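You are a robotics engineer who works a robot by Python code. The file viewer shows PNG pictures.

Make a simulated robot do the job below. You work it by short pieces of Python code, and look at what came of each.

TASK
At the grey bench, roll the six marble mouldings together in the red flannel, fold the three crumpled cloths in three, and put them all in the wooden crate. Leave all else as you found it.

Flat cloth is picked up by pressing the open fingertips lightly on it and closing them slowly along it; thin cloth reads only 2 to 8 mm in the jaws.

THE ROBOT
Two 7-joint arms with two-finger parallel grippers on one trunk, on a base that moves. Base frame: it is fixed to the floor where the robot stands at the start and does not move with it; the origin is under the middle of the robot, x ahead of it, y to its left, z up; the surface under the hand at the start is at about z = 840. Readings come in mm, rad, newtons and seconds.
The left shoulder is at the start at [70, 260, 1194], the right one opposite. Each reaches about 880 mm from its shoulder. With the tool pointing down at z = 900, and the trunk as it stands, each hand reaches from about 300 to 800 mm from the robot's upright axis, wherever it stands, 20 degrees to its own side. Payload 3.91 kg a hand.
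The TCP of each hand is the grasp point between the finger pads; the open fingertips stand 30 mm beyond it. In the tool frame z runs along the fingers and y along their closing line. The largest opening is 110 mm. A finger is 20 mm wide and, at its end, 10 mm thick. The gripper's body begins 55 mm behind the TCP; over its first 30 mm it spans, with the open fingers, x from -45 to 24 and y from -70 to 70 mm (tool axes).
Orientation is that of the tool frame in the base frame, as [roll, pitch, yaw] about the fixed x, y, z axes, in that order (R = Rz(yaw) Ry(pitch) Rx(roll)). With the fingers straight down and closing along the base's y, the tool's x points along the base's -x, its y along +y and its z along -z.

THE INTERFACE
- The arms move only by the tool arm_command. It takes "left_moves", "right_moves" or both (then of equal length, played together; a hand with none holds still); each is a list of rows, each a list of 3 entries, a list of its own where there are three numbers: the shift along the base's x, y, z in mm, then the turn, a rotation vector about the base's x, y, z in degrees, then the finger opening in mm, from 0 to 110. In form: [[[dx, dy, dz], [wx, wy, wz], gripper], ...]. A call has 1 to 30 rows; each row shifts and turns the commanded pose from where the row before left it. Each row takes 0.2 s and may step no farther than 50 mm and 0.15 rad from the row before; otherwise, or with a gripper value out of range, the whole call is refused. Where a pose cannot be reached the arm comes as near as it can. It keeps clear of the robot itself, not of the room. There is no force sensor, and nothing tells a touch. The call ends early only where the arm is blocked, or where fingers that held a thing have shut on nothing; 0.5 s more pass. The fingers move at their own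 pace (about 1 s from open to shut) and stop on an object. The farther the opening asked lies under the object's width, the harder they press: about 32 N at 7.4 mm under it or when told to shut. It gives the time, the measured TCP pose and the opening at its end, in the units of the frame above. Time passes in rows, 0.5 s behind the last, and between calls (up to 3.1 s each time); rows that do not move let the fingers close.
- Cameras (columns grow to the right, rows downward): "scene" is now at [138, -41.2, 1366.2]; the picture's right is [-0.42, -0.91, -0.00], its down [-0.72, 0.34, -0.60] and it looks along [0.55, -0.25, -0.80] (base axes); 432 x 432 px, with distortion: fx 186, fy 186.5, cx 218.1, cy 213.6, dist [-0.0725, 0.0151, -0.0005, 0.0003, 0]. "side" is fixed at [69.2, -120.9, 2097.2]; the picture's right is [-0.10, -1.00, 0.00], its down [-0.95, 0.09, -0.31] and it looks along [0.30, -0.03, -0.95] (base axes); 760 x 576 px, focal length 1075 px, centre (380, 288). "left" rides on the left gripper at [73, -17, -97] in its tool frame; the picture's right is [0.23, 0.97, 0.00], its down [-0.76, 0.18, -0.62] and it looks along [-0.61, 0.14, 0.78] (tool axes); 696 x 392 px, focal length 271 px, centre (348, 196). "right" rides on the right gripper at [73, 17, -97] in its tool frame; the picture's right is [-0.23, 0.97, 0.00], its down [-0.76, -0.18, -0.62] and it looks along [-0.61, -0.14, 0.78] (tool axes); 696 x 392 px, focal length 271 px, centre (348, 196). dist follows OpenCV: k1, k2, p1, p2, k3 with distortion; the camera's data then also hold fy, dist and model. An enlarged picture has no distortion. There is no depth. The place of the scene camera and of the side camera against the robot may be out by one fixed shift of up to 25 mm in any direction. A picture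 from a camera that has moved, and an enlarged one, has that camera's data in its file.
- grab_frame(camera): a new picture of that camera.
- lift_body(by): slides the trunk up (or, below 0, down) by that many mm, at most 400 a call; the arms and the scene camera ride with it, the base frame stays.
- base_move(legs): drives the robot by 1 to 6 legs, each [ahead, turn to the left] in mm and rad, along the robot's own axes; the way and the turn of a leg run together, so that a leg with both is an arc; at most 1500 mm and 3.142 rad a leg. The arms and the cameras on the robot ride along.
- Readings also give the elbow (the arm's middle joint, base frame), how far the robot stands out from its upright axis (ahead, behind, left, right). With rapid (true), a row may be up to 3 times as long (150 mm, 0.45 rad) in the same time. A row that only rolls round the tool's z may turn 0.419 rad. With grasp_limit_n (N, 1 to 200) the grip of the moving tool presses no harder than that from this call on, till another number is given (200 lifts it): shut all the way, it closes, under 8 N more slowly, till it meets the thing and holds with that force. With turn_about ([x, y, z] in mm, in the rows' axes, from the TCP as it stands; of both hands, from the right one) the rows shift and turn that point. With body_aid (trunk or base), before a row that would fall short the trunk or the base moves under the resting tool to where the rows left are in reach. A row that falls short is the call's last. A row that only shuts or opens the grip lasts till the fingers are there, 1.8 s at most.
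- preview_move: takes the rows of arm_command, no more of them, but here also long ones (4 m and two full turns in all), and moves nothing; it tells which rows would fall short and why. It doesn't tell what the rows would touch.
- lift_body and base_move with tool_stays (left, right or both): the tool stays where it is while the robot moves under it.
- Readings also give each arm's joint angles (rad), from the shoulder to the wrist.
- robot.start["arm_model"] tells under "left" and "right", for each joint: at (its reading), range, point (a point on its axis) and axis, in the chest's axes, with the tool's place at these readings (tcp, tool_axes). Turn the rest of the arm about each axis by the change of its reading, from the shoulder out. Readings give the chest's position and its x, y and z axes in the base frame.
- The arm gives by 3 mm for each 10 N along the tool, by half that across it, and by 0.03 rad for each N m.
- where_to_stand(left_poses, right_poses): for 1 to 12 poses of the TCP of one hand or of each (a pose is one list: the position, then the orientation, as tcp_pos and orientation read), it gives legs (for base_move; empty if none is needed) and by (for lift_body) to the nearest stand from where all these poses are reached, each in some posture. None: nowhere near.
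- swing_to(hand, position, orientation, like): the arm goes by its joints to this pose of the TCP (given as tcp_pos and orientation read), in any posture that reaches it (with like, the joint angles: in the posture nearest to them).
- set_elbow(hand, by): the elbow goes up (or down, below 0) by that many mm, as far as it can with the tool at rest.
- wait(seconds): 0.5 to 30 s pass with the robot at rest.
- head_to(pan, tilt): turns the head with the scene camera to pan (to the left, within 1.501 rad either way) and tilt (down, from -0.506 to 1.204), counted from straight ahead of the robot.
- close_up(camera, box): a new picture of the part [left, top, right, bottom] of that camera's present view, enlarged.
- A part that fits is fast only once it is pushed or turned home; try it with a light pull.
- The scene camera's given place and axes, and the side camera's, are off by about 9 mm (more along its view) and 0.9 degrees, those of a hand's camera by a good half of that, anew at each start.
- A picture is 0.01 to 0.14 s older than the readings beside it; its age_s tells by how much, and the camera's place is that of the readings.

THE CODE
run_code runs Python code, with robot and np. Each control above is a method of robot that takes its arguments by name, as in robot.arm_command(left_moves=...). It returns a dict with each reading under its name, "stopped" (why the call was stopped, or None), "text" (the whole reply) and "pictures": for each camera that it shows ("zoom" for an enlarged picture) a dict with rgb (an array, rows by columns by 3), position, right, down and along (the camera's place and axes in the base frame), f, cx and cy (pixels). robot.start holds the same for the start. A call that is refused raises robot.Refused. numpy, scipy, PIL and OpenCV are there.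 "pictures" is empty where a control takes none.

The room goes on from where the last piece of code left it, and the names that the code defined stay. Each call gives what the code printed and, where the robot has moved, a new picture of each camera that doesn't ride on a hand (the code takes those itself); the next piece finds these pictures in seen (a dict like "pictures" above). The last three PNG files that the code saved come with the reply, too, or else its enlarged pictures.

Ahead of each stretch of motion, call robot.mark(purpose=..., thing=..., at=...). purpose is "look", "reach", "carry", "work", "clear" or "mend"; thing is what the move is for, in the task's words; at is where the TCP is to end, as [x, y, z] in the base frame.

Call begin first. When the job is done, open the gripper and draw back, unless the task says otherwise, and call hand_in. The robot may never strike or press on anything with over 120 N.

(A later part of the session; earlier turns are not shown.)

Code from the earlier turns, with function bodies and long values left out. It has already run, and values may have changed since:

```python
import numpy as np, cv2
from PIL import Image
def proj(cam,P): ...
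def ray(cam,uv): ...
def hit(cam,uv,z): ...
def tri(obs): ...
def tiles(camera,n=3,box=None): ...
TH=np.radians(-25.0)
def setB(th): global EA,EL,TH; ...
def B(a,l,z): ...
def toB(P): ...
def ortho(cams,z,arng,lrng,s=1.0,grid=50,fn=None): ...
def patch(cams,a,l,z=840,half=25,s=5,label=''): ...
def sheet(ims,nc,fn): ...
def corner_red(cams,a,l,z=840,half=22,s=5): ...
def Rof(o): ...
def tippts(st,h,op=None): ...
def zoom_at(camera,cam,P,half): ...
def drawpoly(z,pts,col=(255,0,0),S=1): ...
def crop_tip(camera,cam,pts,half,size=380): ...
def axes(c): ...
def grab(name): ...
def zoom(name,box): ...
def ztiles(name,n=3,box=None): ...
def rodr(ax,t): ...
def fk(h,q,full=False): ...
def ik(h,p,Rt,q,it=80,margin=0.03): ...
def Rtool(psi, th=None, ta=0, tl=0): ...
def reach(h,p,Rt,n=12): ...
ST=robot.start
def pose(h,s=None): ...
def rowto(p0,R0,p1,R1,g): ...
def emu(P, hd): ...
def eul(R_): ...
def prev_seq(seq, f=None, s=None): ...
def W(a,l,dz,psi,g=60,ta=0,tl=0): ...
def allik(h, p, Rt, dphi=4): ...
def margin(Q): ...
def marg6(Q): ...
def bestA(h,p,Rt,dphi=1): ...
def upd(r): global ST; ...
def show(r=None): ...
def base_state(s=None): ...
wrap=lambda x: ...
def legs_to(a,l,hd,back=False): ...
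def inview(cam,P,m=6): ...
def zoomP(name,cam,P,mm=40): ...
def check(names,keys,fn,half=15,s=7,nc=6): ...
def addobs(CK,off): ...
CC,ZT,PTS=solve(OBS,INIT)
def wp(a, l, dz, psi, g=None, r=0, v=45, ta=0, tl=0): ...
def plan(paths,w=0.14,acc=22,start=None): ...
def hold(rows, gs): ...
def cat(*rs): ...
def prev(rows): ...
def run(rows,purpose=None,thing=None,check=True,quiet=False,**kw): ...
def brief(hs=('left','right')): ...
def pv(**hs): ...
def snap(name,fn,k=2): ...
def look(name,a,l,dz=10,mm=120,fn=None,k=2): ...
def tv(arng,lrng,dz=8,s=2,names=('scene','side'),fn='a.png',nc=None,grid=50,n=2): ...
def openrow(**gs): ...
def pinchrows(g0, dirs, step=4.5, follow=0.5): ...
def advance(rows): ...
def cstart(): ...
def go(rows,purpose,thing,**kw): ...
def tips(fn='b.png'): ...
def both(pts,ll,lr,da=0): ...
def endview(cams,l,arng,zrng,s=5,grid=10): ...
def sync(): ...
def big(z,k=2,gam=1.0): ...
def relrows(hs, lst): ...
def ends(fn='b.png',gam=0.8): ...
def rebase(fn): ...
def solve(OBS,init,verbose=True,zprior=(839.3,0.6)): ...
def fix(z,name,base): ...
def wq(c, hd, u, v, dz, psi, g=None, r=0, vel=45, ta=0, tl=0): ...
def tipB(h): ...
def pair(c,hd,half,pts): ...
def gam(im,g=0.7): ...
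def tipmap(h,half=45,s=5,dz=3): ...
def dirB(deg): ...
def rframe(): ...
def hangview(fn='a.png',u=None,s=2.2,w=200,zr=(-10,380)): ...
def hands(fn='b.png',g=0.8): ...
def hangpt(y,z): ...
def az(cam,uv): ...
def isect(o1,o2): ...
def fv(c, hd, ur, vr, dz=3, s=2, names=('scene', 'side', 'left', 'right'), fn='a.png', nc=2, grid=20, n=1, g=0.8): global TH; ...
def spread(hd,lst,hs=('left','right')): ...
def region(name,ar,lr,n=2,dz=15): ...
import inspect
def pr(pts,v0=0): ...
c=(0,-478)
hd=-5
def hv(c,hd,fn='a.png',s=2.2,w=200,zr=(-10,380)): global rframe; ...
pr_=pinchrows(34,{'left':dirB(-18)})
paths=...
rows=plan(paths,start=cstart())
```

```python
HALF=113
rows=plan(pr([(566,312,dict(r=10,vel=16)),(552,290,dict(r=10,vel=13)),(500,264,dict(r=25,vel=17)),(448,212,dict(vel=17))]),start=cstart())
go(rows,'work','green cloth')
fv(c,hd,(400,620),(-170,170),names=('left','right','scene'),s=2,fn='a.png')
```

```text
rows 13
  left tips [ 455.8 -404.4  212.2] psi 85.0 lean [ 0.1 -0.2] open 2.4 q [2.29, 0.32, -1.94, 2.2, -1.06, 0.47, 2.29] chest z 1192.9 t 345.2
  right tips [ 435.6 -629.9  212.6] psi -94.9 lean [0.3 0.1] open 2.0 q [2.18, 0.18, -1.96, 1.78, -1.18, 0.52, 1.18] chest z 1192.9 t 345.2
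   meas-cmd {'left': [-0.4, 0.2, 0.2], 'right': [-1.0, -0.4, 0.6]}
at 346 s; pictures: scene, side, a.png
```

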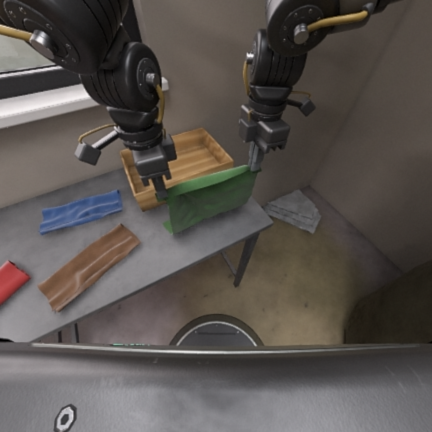

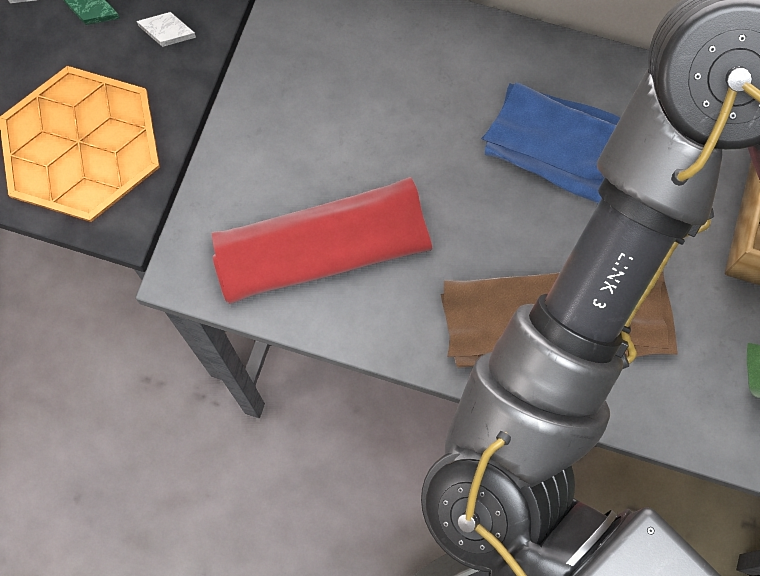

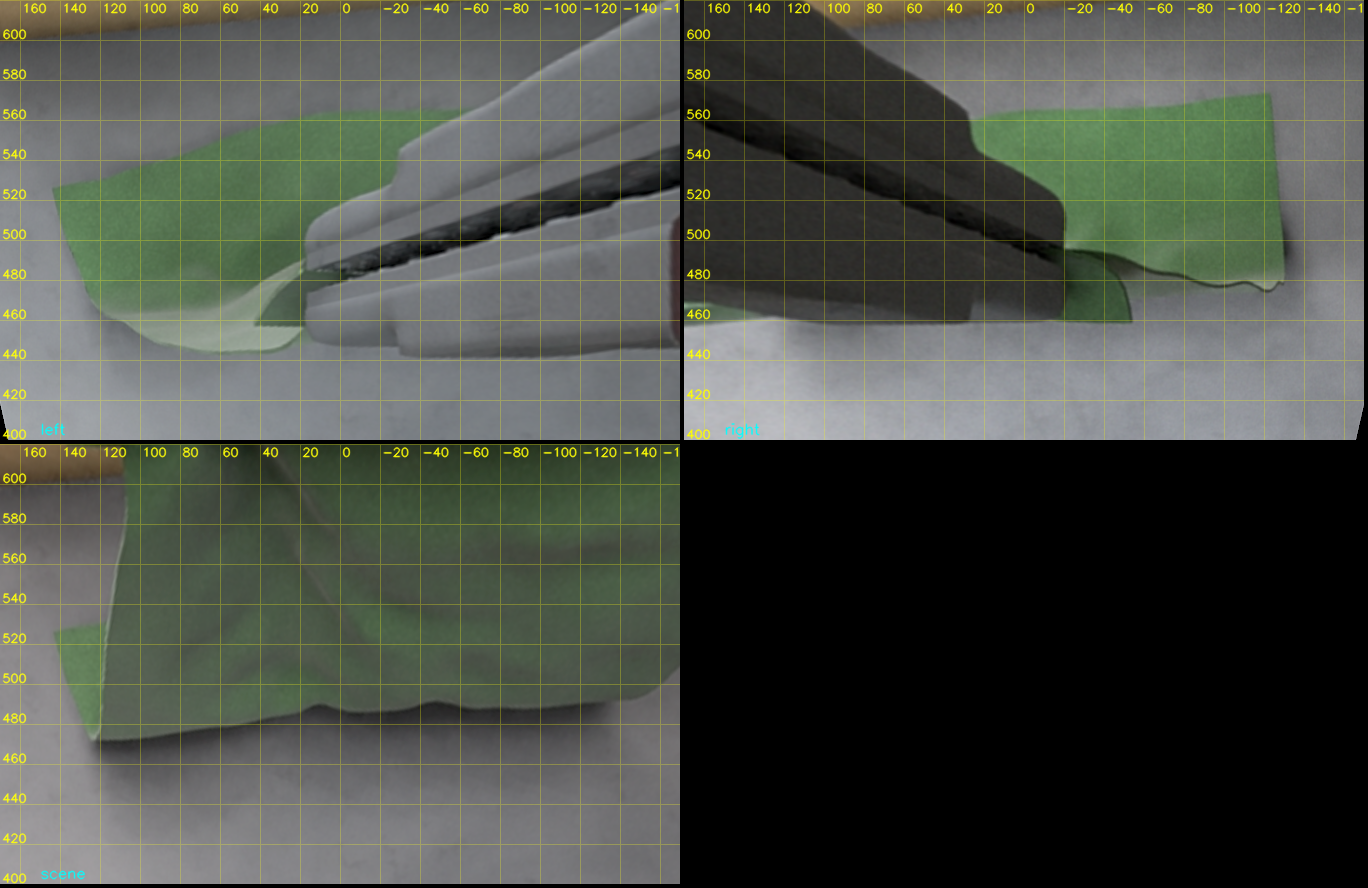

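```python
c=(-1.4,-548.1); hd=3
def pr2(pts):
    return {'left':[wq(c,hd,p[0][0],119,p[0][1],90,**p[2]) for p in pts],'right':[wq(c,hd,p[1][0],-107,p[1][1],-90,**p[2]) for p in pts]}
rows=plan(pr2([((440,204),(440,212),dict(r=6,vel=9)),((456,191),(459,201),dict(r=8,vel=11)),((540,119),(541,127),dict(vel=17))]),start=cstart())
go(rows,'work','green cloth')
fv(c,hd,(400,620),(-170,170),names=('left','right','scene'),s=2,fn='a.png')
ends('b.png')
```

```text
rows 12
  left tips [ 530.8 -400.7  119.2] psi 93.1 lean [ 0.1 -0.1] open 2.4 q [2.07, 0.36, -2.11, 2.04, -1.05, 0.26, 2.17] chest z 1193.4 t 349.1
  right tips [ 543.7 -626.8  126.8] psi -87.0 lean [0.1 0.1] open 2.0 q [1.97, -0.08, -2.16, 1.26, -1.08, 0.56, 0.81] chest z 1193.4 t 349.1
   meas-cmd {'left': [-0.9, 0.4, 0.2], 'right': [-0.8, -0.2, -0.2]}
at 349 s; pictures: scene, side, a.png, b.png
```

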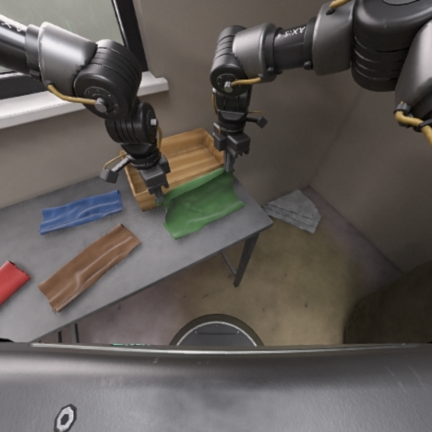

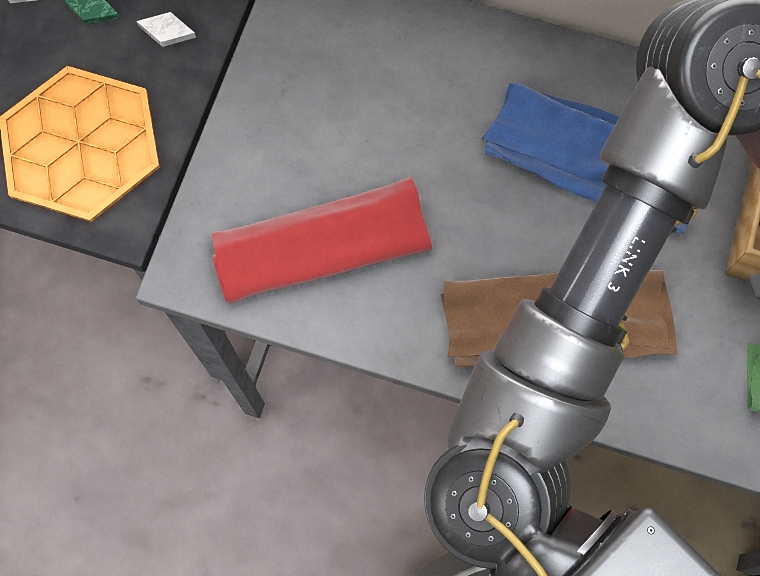

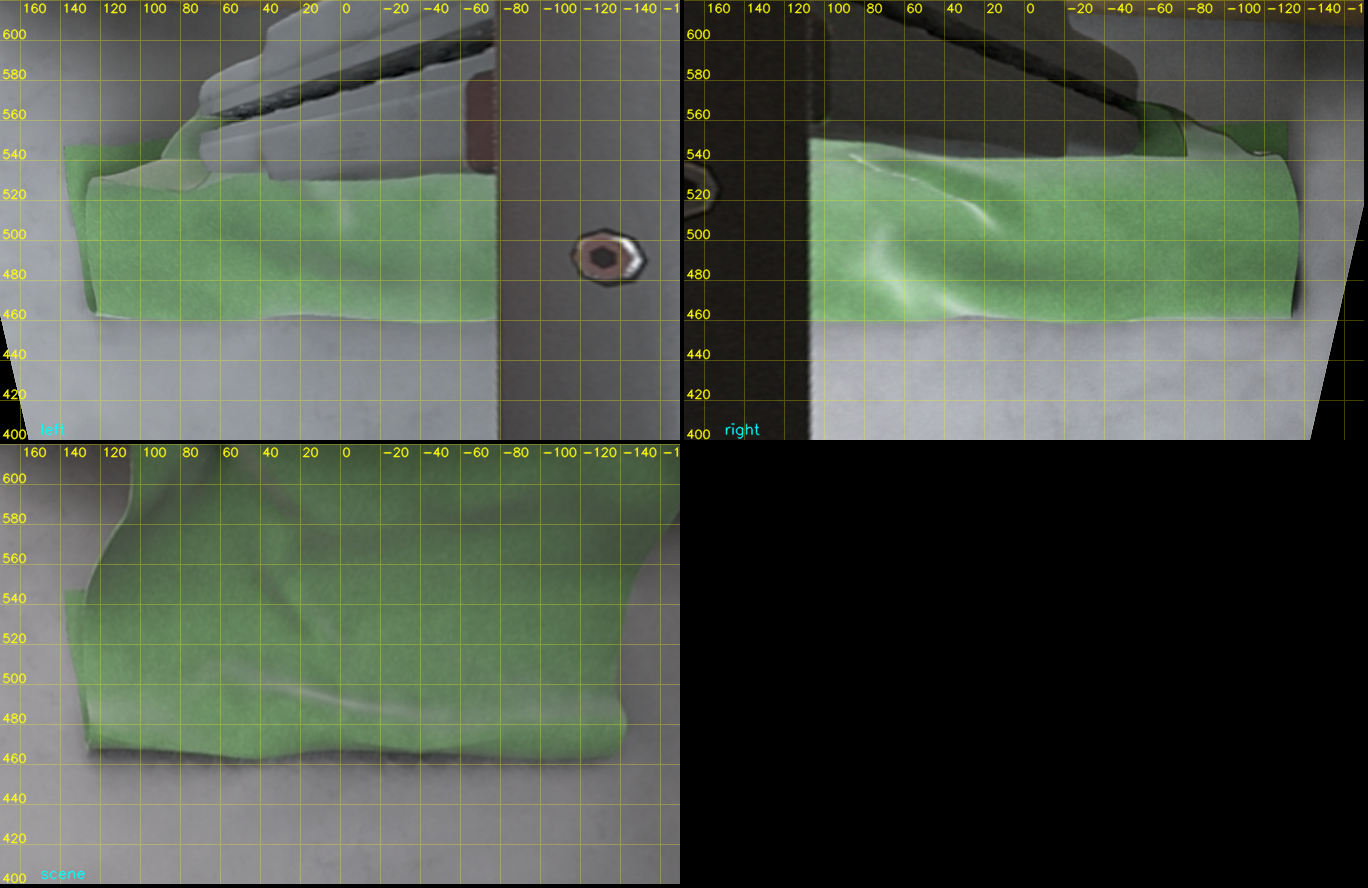

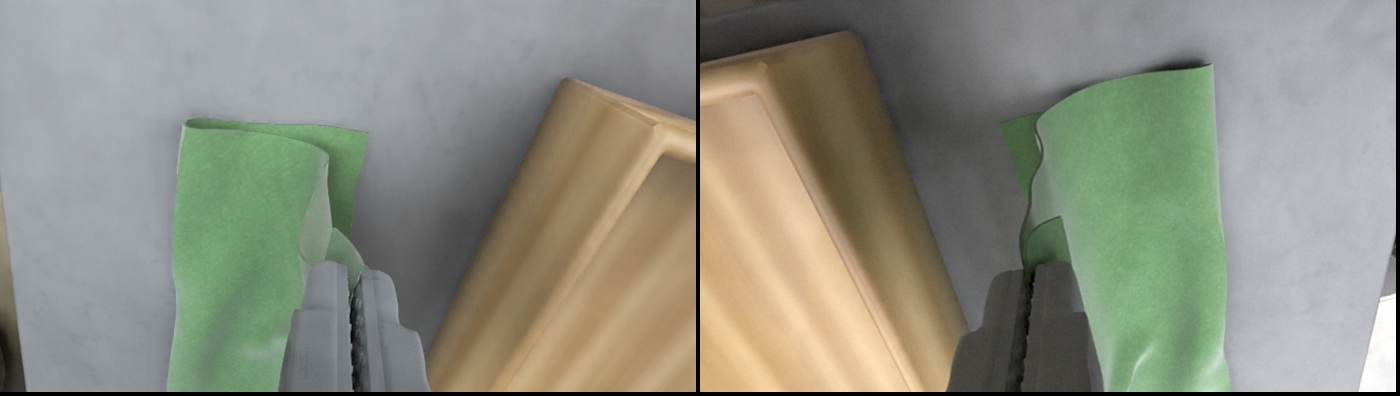

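```python
rows=plan(pr2([((573,104),(574,111),dict(r=8,vel=12)),((567,87),(568,94),dict(r=8,vel=12)),((510,37),(507,40),dict(r=10,vel=16)),((490,22),(484,22),dict(vel=10))]),start=cstart())
go(rows,'work','green cloth')
fv(c,hd,(400,620),(-170,170),names=('left','right','scene'),s=2,fn='a.png')
ends('b.png')
```

```text
rows 13
  left tips [ 481.3 -403.7   22.4] psi 93.1 lean [ 0.1 -0.1] open 2.4 q [1.88, 0.26, -2.17, 2.11, -0.98, 0.0, 2.31] chest z 1192.1 t 352.3
  right tips [ 487.1 -629.4   22.4] psi -87.0 lean [0.1 0.1] open 2.0 q [1.82, 0.04, -2.17, 1.54, -0.99, 0.27, 0.96] chest z 1192.1 t 352.3
   meas-cmd {'left': [-0.5, 0.0, 0.4], 'right': [-0.5, 0.2, 0.4]}
at 352 s; pictures: scene, side, a.png, b.png
```

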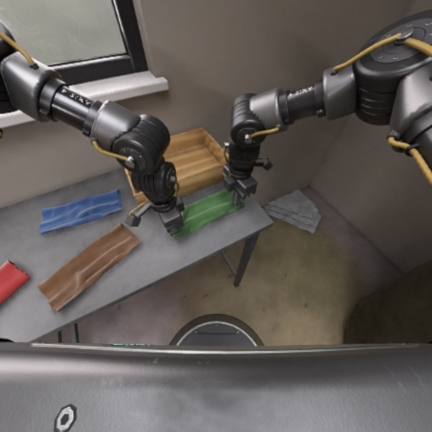

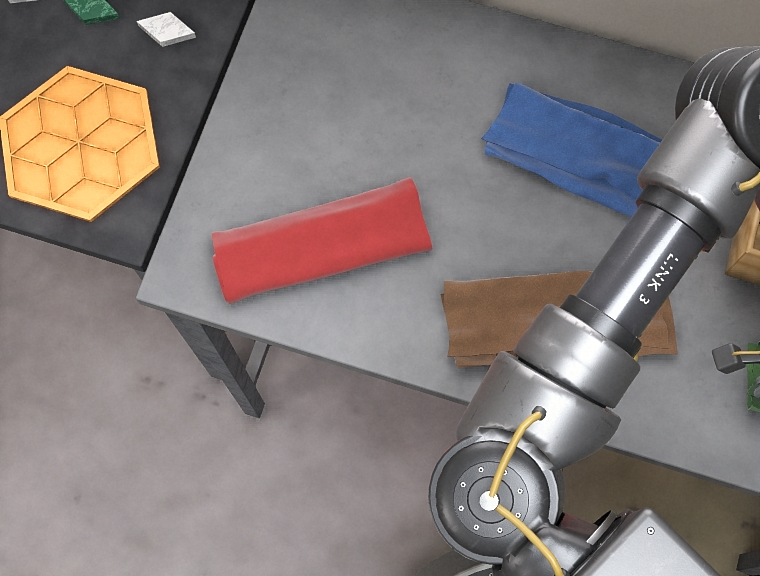

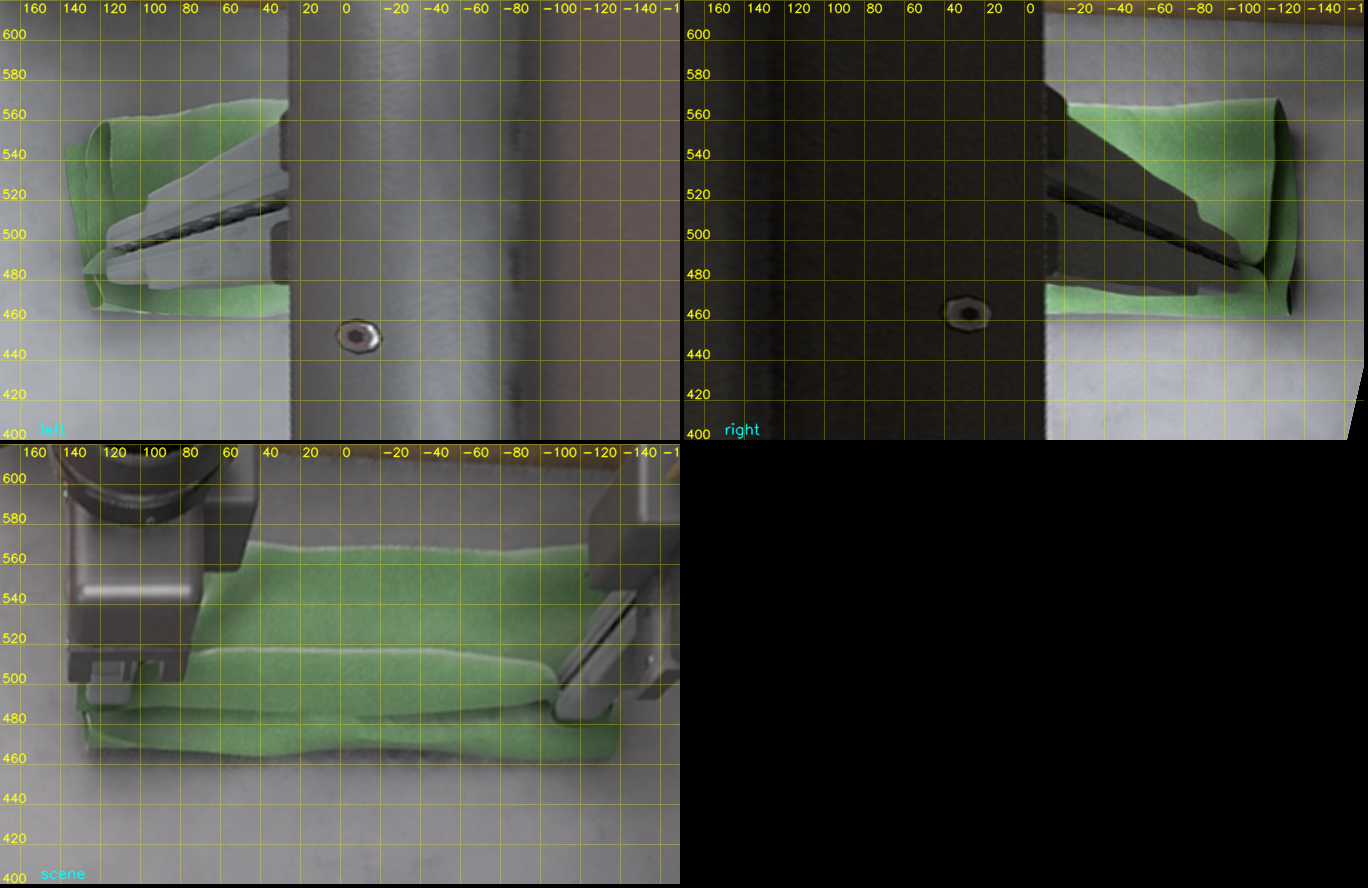

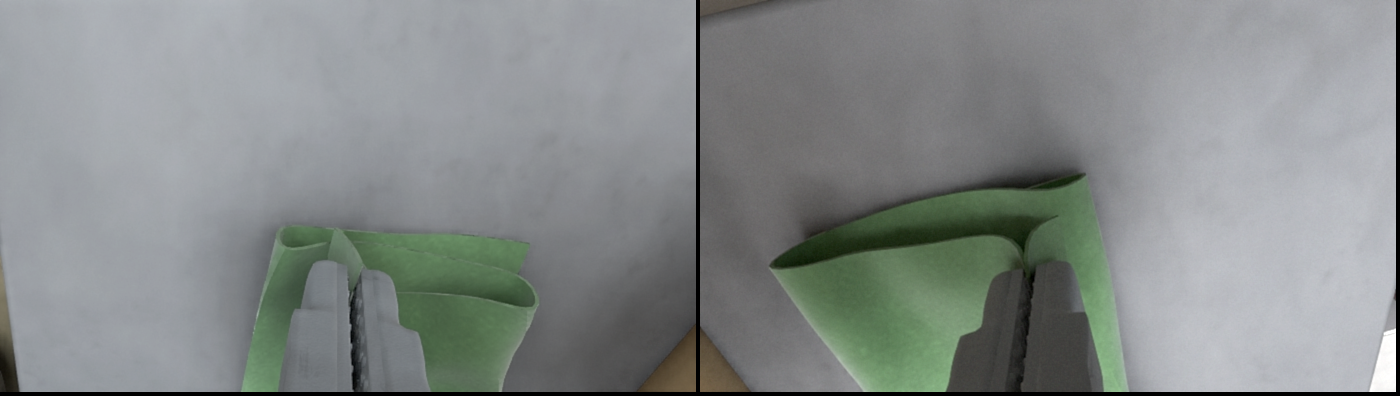

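```python
rows=plan(pr2([((493,15),(487,15),dict(r=3,vel=8)),((498,8),(492,8),dict(r=2,vel=6)),((498,5.0),(492,5.0),dict(vel=3))]),start=cstart())
rows=cat(rows,spread(hd,[(-4,0,10),(-4,0,17),(-4,0,24),(-3,0,30)]),spread(hd,[(0,3,30),(0,10,30),(0,25,30),(0,25,30)]))
go(rows,'work','green cloth')
fv(c,hd,(400,620),(-170,170),names=('left','right','scene'),s=2,fn='a.png')
ends('b.png')
```

```text
rows 12
  left tips [ 474.3 -403.6   68.4] psi 93.1 lean [ 0.1 -0.3] open 30.3 q [1.98, 0.27, -2.12, 2.17, -1.0, 0.09, 2.37] chest z 1192.9 t 355.3
  right tips [ 480.6 -630.    67.8] psi -87.0 lean [0.1 0.1] open 30.3 q [1.91, 0.06, -2.13, 1.6, -1.02, 0.32, 0.98] chest z 1192.9 t 355.3
   meas-cmd {'left': [-0.5, 0.5, 0.4], 'right': [-0.0, -0.0, -0.2]}
at 355 s; pictures: scene, side, a.png, b.png
```

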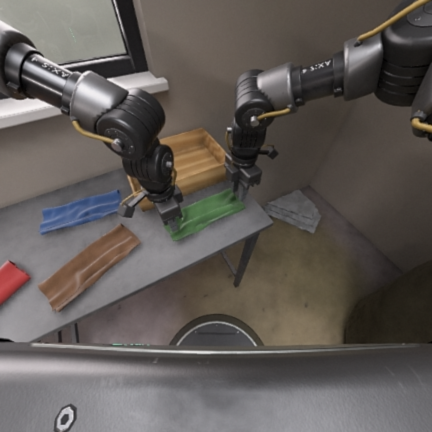

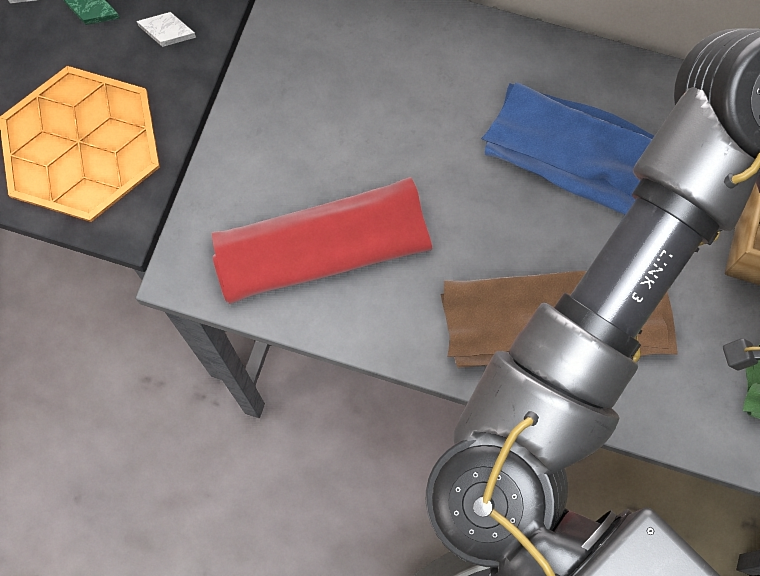

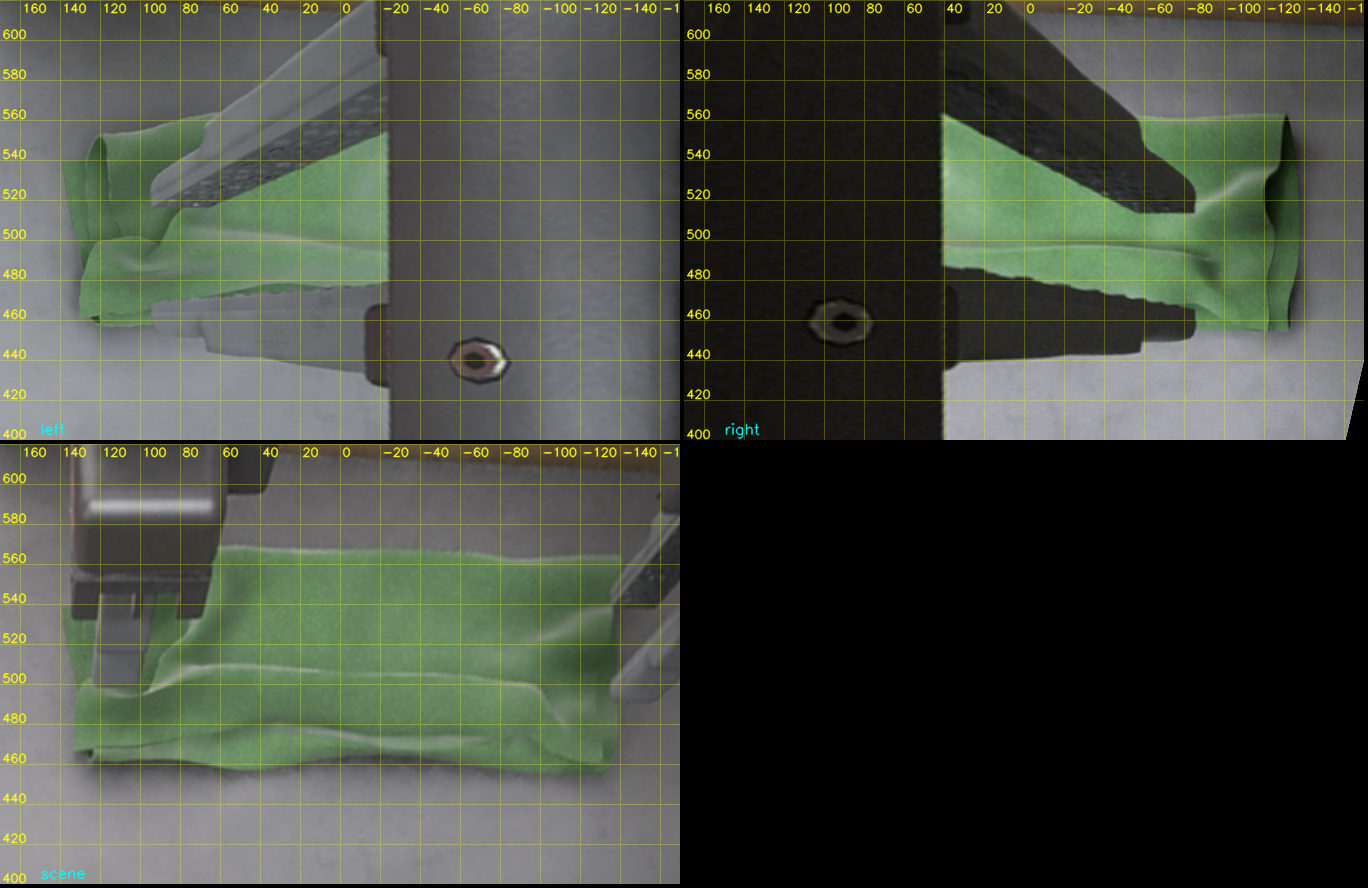

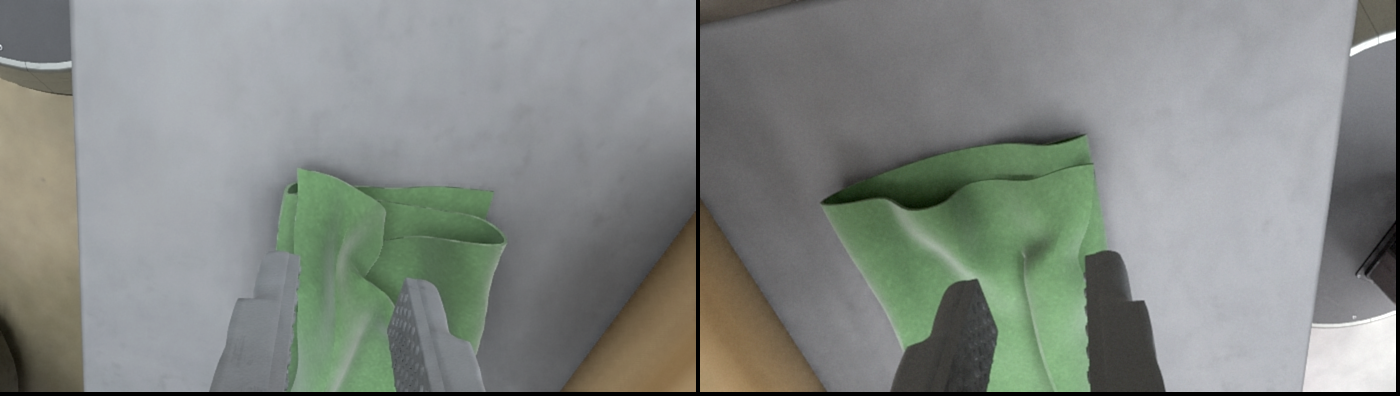

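```python
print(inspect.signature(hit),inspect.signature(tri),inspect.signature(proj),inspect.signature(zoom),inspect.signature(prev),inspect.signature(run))
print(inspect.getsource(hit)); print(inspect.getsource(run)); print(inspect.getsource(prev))
Z1=zoom('scene',[100,40,340,280]); Image.fromarray(big(Z1,2,0.6)).save('a.png'); print(Z1['rgb'].shape)
hands('b.png')
```

```text
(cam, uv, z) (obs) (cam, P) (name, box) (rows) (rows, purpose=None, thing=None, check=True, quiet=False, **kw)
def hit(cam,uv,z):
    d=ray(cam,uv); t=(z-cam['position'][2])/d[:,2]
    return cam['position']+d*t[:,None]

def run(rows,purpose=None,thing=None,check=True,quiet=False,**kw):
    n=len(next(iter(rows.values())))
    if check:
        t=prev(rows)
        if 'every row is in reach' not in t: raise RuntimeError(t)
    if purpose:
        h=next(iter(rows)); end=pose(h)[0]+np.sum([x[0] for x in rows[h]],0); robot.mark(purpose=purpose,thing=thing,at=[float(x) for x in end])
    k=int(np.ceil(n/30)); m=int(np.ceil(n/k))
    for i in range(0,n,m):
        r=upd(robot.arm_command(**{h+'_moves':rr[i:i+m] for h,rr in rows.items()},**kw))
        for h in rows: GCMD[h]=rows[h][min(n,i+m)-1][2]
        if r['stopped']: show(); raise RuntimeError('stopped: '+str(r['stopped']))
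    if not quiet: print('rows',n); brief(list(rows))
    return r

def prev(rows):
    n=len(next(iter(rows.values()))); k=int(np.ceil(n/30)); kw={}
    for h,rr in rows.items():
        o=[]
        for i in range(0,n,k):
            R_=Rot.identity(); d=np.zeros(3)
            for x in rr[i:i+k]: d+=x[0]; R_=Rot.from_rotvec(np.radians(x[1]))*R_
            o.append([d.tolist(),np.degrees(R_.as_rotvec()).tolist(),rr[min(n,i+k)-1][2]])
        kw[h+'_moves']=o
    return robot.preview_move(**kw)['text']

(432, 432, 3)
at 355 s; pictures: a.png, b.png
```

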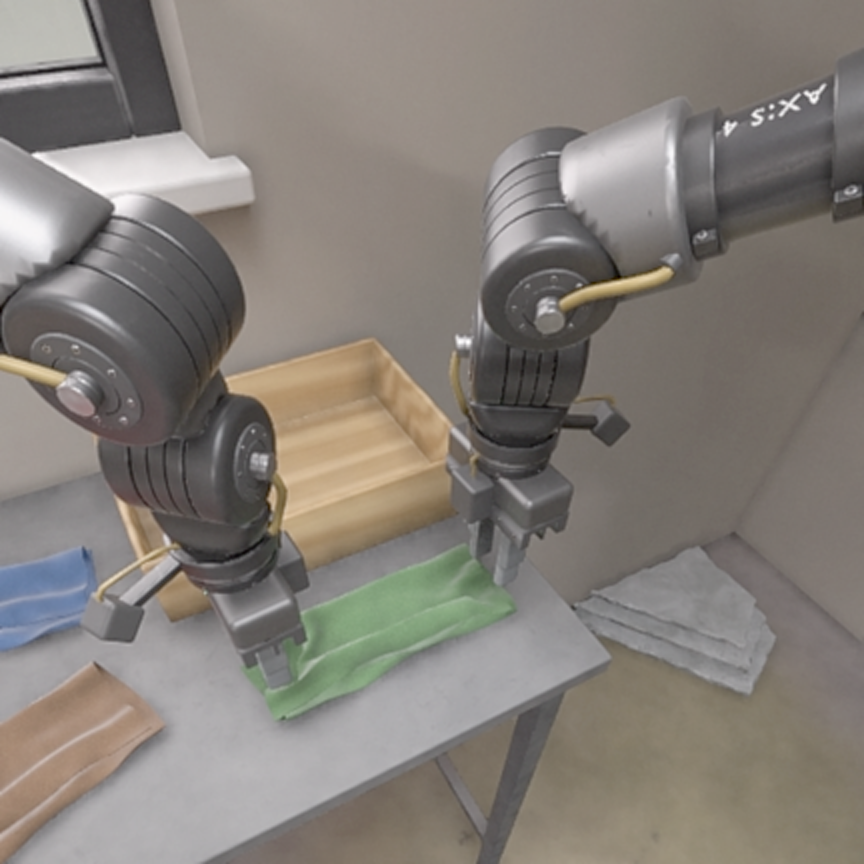

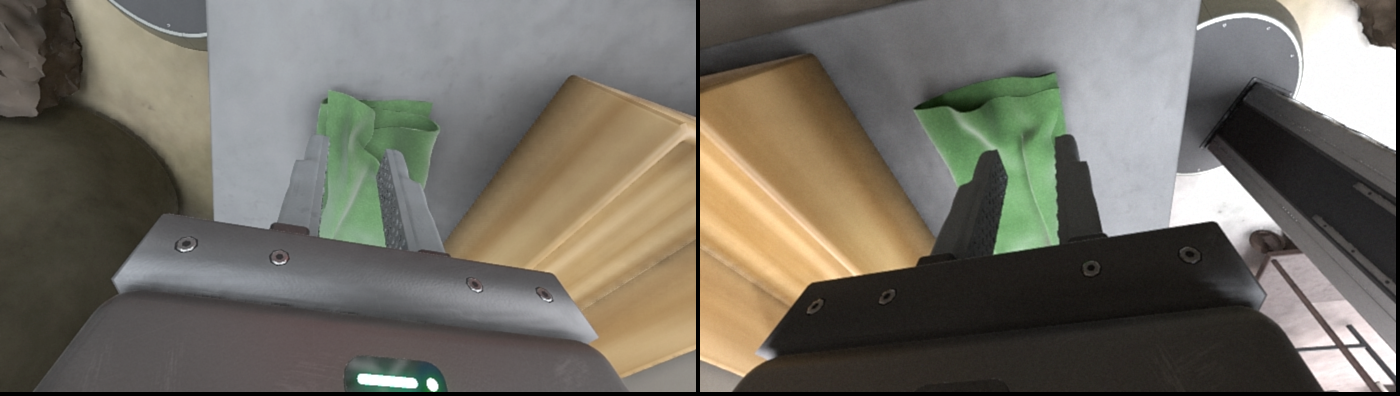

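```python
def hb(cam,uv,z): return np.round(toB(hit(cam,np.array(uv,float).reshape(-1,2),z)),0)
print('floor junction',hb(Z1,np.array([[735,534],[700,547],[575,604],[860,645]])/2,0))
def hita(cam,uv,a):
    d=toB(ray(cam,np.array(uv,float).reshape(-1,2))); p=toB(cam['position']); t=(a-p[0])/d[:,0]; q=p+d*t[:,None]; q[:,2]-=ZT; return np.round(q,0)
for a in (900,930,960): print(a,'sill back-top corner',hita(Z1,np.array([[238,155],[211,158]])/2,a))
for a in (850,870,890): print(a,'sill front',hita(Z1,np.array([[250,172],[253,203]])/2,a))
print('crate rim corners',hb(Z1,np.array([[374,339],[458,430]])/2,ZT+82),'floor corner',hb(Z1,np.array([[371,394]])/2,ZT+8))
print(toB(Z1['position'])-[0,0,ZT])
```

```text
floor junction [[  883. -1860.     0.]
 [  892. -1727.     0.]
 [  892. -1266.     0.]
 [  423. -1856.     0.]]
900 sill back-top corner [[ 900. -572.  289.]
 [ 900. -545.  290.]]
930 sill back-top corner [[ 930. -580.  279.]
 [ 930. -552.  281.]]
960 sill back-top corner [[ 960. -587.  270.]
 [ 960. -558.  271.]]
850 sill front [[ 850. -567.  290.]
 [ 850. -564.  264.]]
870 sill front [[ 870. -573.  283.]
 [ 870. -570.  257.]]
890 sill front [[ 890. -578.  276.]
 [ 890. -575.  250.]]
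crate rim corners [[ 872. -695.  920.]
 [ 659. -696.  920.]] floor corner [[ 868. -684.  846.]]
[ 164.38968746 -381.5857115   514.85723637]
at 355 s; pictures: none, as the robot has not moved
```

```python
paths={'left':[wq(c,hd,493,97,26,90,g=41,vel=14)],'right':[wq(c,hd,490,-93,26,-90,g=41,vel=14)]}
go(paths,'reach','green cloth')
def tipmap2(h,c,hd,half=60,s=6,dz=5,g=0.7):
    global TH
    th0=TH; P0=B(c[0],c[1],0); cam=grab(h); t=pose(h)[0]; z=zoomP(h,cam,np.array([t[0],t[1],ZT]),half*1.15); pts=tippts(ST,h)
    setB(th0+np.radians(hd))
    try:
        t=toB(t-P0); ar=(t[0]-half,t[0]+half); lr=(t[1]-half,t[1]+half)
        o=gam(ortho(dict(z,position=z['position']-P0),ZT+dz,ar,lr,s,10),g)
        for sg,p in pts.items():
            q=toB(p-P0); cv2.polylines(o,[np.int32(np.stack([(lr[1]-q[:,1])*s,(ar[1]-q[:,0])*s],1))],True,(255,0,0),1)
    finally: setB(th0)
    return o
def maps(fn='a.png',**k): sheet([tipmap2('left',c,hd,**k),tipmap2('right',c,hd,**k)],2,fn)
maps(); tips('b.png')
```

```text
rows 4
  left tips [ 486.4 -425.2   25.9] psi 93.1 lean [ 0.  -0.1] open 41.1 q [1.87, 0.22, -2.15, 2.04, -0.99, 0.04, 2.29] chest z 1193.0 t 356.6
  right tips [ 492.5 -615.3   25.2] psi -87.0 lean [0.1 0.1] open 41.1 q [1.82, 0.0, -2.15, 1.52, -1.0, 0.28, 0.97] chest z 1193.0 t 356.6
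   meas-cmd {'left': [0.5, 0.3, -0.1], 'right': [-0.4, 0.0, -0.8]}
at 357 s; pictures: scene, side, a.png, b.png
```

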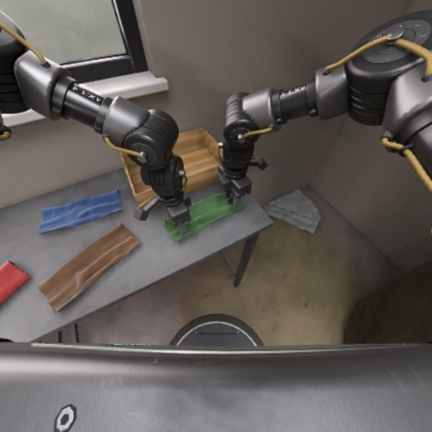

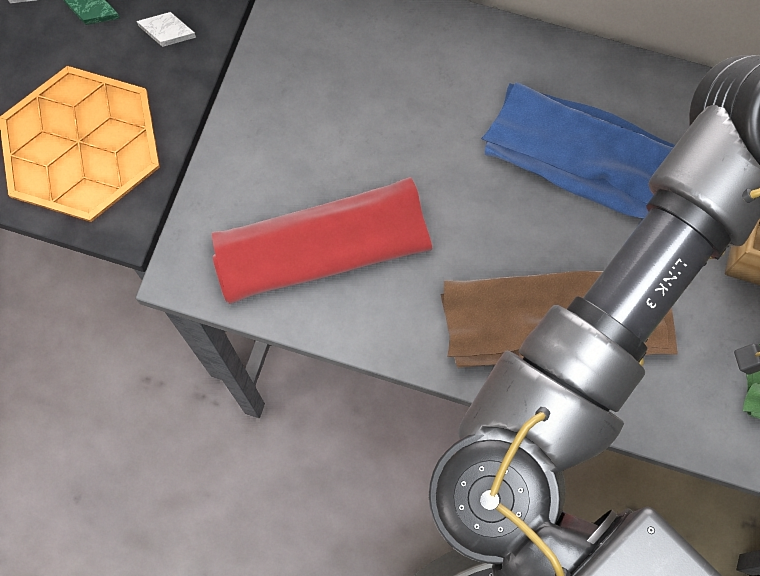

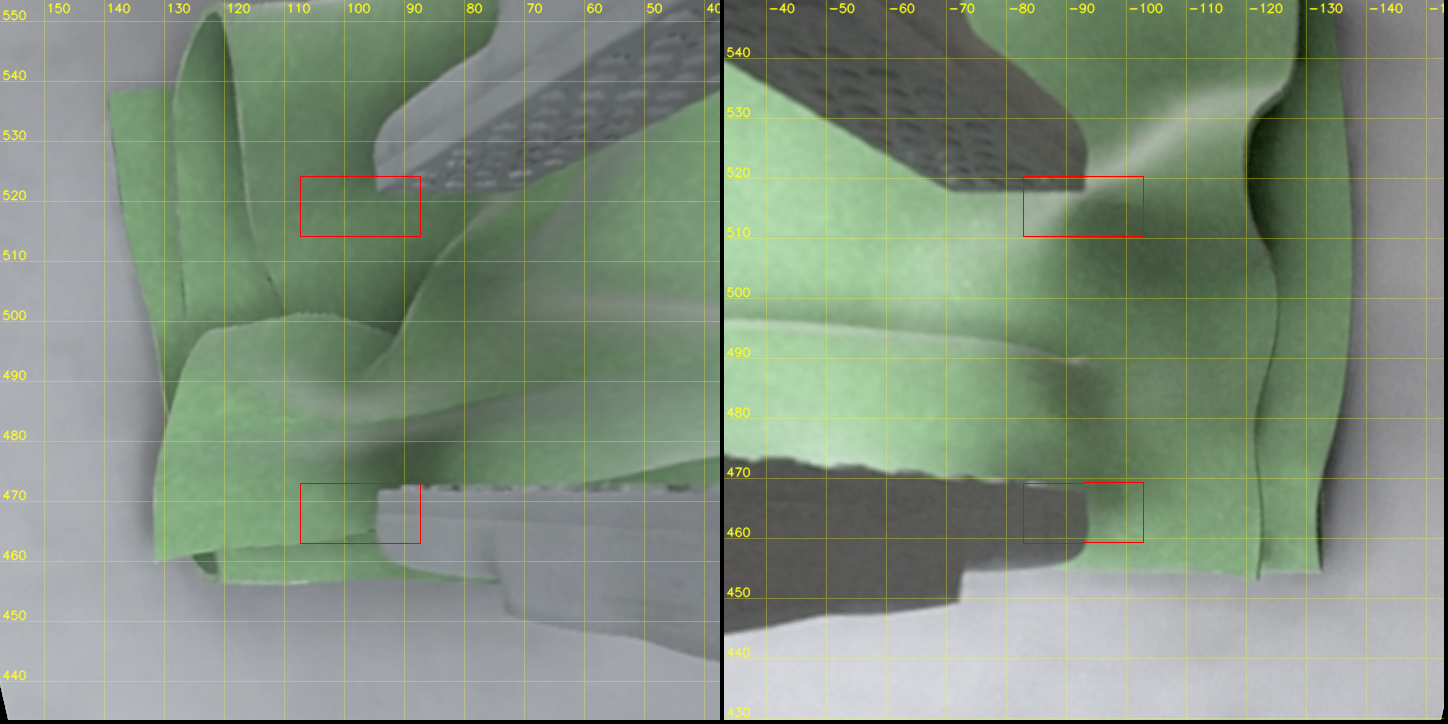

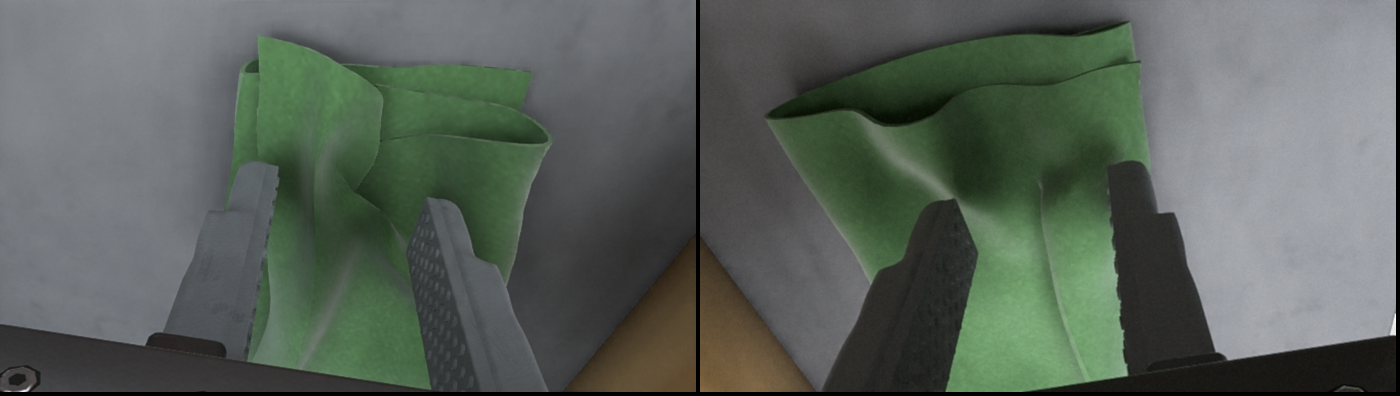

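```python
paths={'left':[wq(c,hd,493,101,10,90,g=41,vel=8,r=3),wq(c,hd,493,101,0.6,90,g=41,vel=4)],'right':[wq(c,hd,489,-95,10,-90,g=41,vel=8,r=3),wq(c,hd,489,-95,0.9,-90,g=41,vel=4)]}
rows=plan(paths,start=cstart())
pr_=pinchrows(41,{'left':dirB(hd),'right':dirB(hd)},follow=0.25); print([r[2] for r in pr_['left']])
rows=cat(rows,{h:pr_[h][:4] for h in pr_})
go(rows,'reach','green cloth')
tips('b.png')
```

```text
[36.4, 31.9, 27.3, 22.8, 18.2, 13.7, 9.1, 4.6, 0.0, 0.0]
rows 9
  left tips [ 487.7 -421.5    4.3] psi 93.1 lean [-0.3 -0. ] open 22.1 q [1.83, 0.22, -2.18, 2.01, -0.96, 0.01, 2.26] chest z 1192.3 t 358.9
  right tips [ 494.5 -616.3    4.5] psi -87.2 lean [ 0.2 -0.2] open 22.1 q [1.78, -0.01, -2.17, 1.47, -0.99, 0.26, 0.95] chest z 1192.3 t 358.9
   meas-cmd {'left': [-2.3, -0.3, 3.7], 'right': [-2.1, 0.9, 3.6]}
at 359 s; pictures: scene, side, b.png
```

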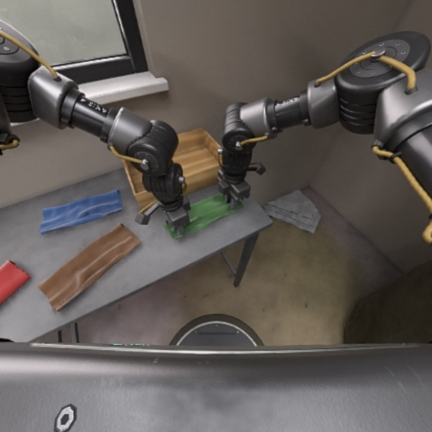

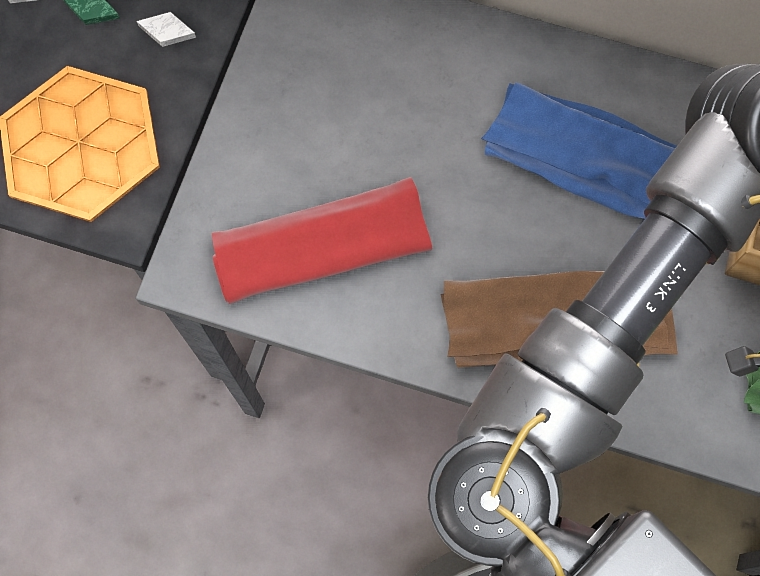

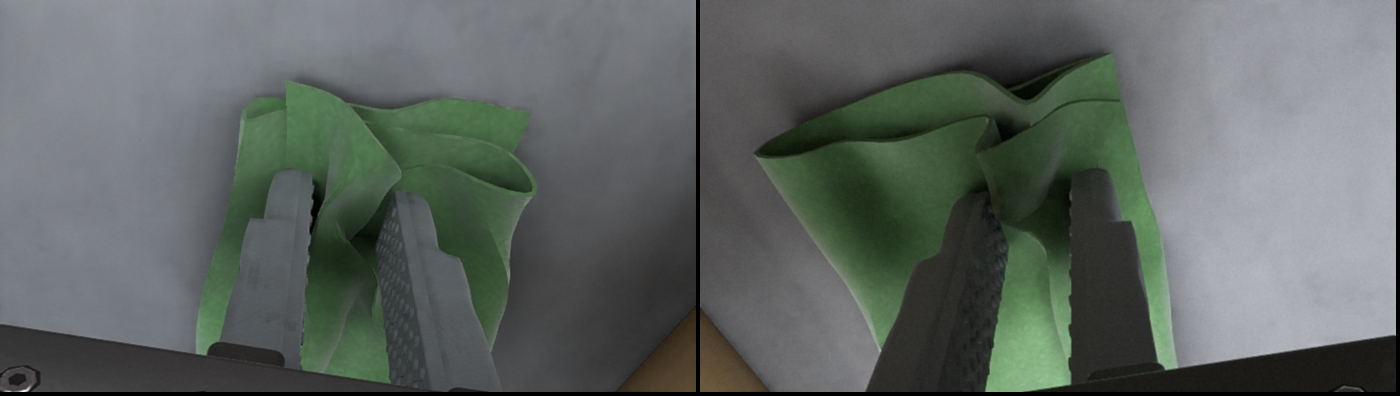

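```python
go({h:pr_[h][4:] for h in pr_},'reach','green cloth')
tips('b.png')
```

```text
rows 6
  left tips [ 493.1 -421.     4.4] psi 93.0 lean [-0.1 -0.2] open 4.1 q [1.83, 0.23, -2.19, 2.0, -0.96, 0.01, 2.24] chest z 1192.3 t 360.4
  right tips [ 500.2 -615.8    4.6] psi -86.8 lean [-0.1 -0.2] open 2.4 q [1.77, -0.03, -2.17, 1.44, -0.99, 0.28, 0.93] chest z 1192.3 t 360.4
   meas-cmd {'left': [-1.7, 0.1, 3.8], 'right': [-0.9, 1.3, 3.7]}
at 360 s; pictures: scene, side, b.png
```

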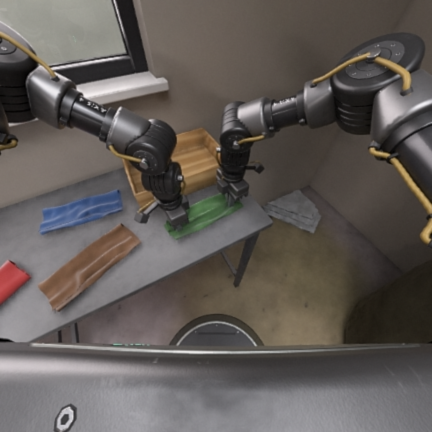

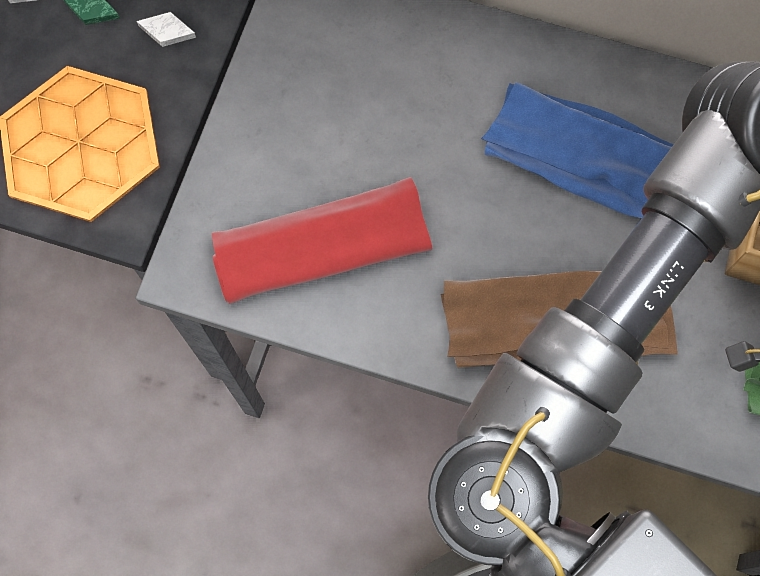

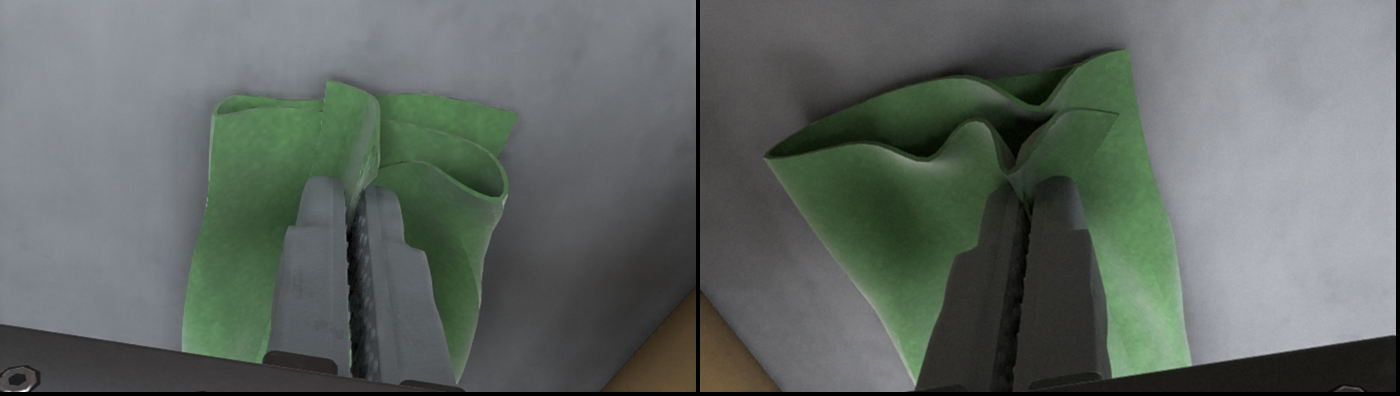

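```python
maps(half=70,s=5)
```

```text
at 360 s; pictures: a.png
```

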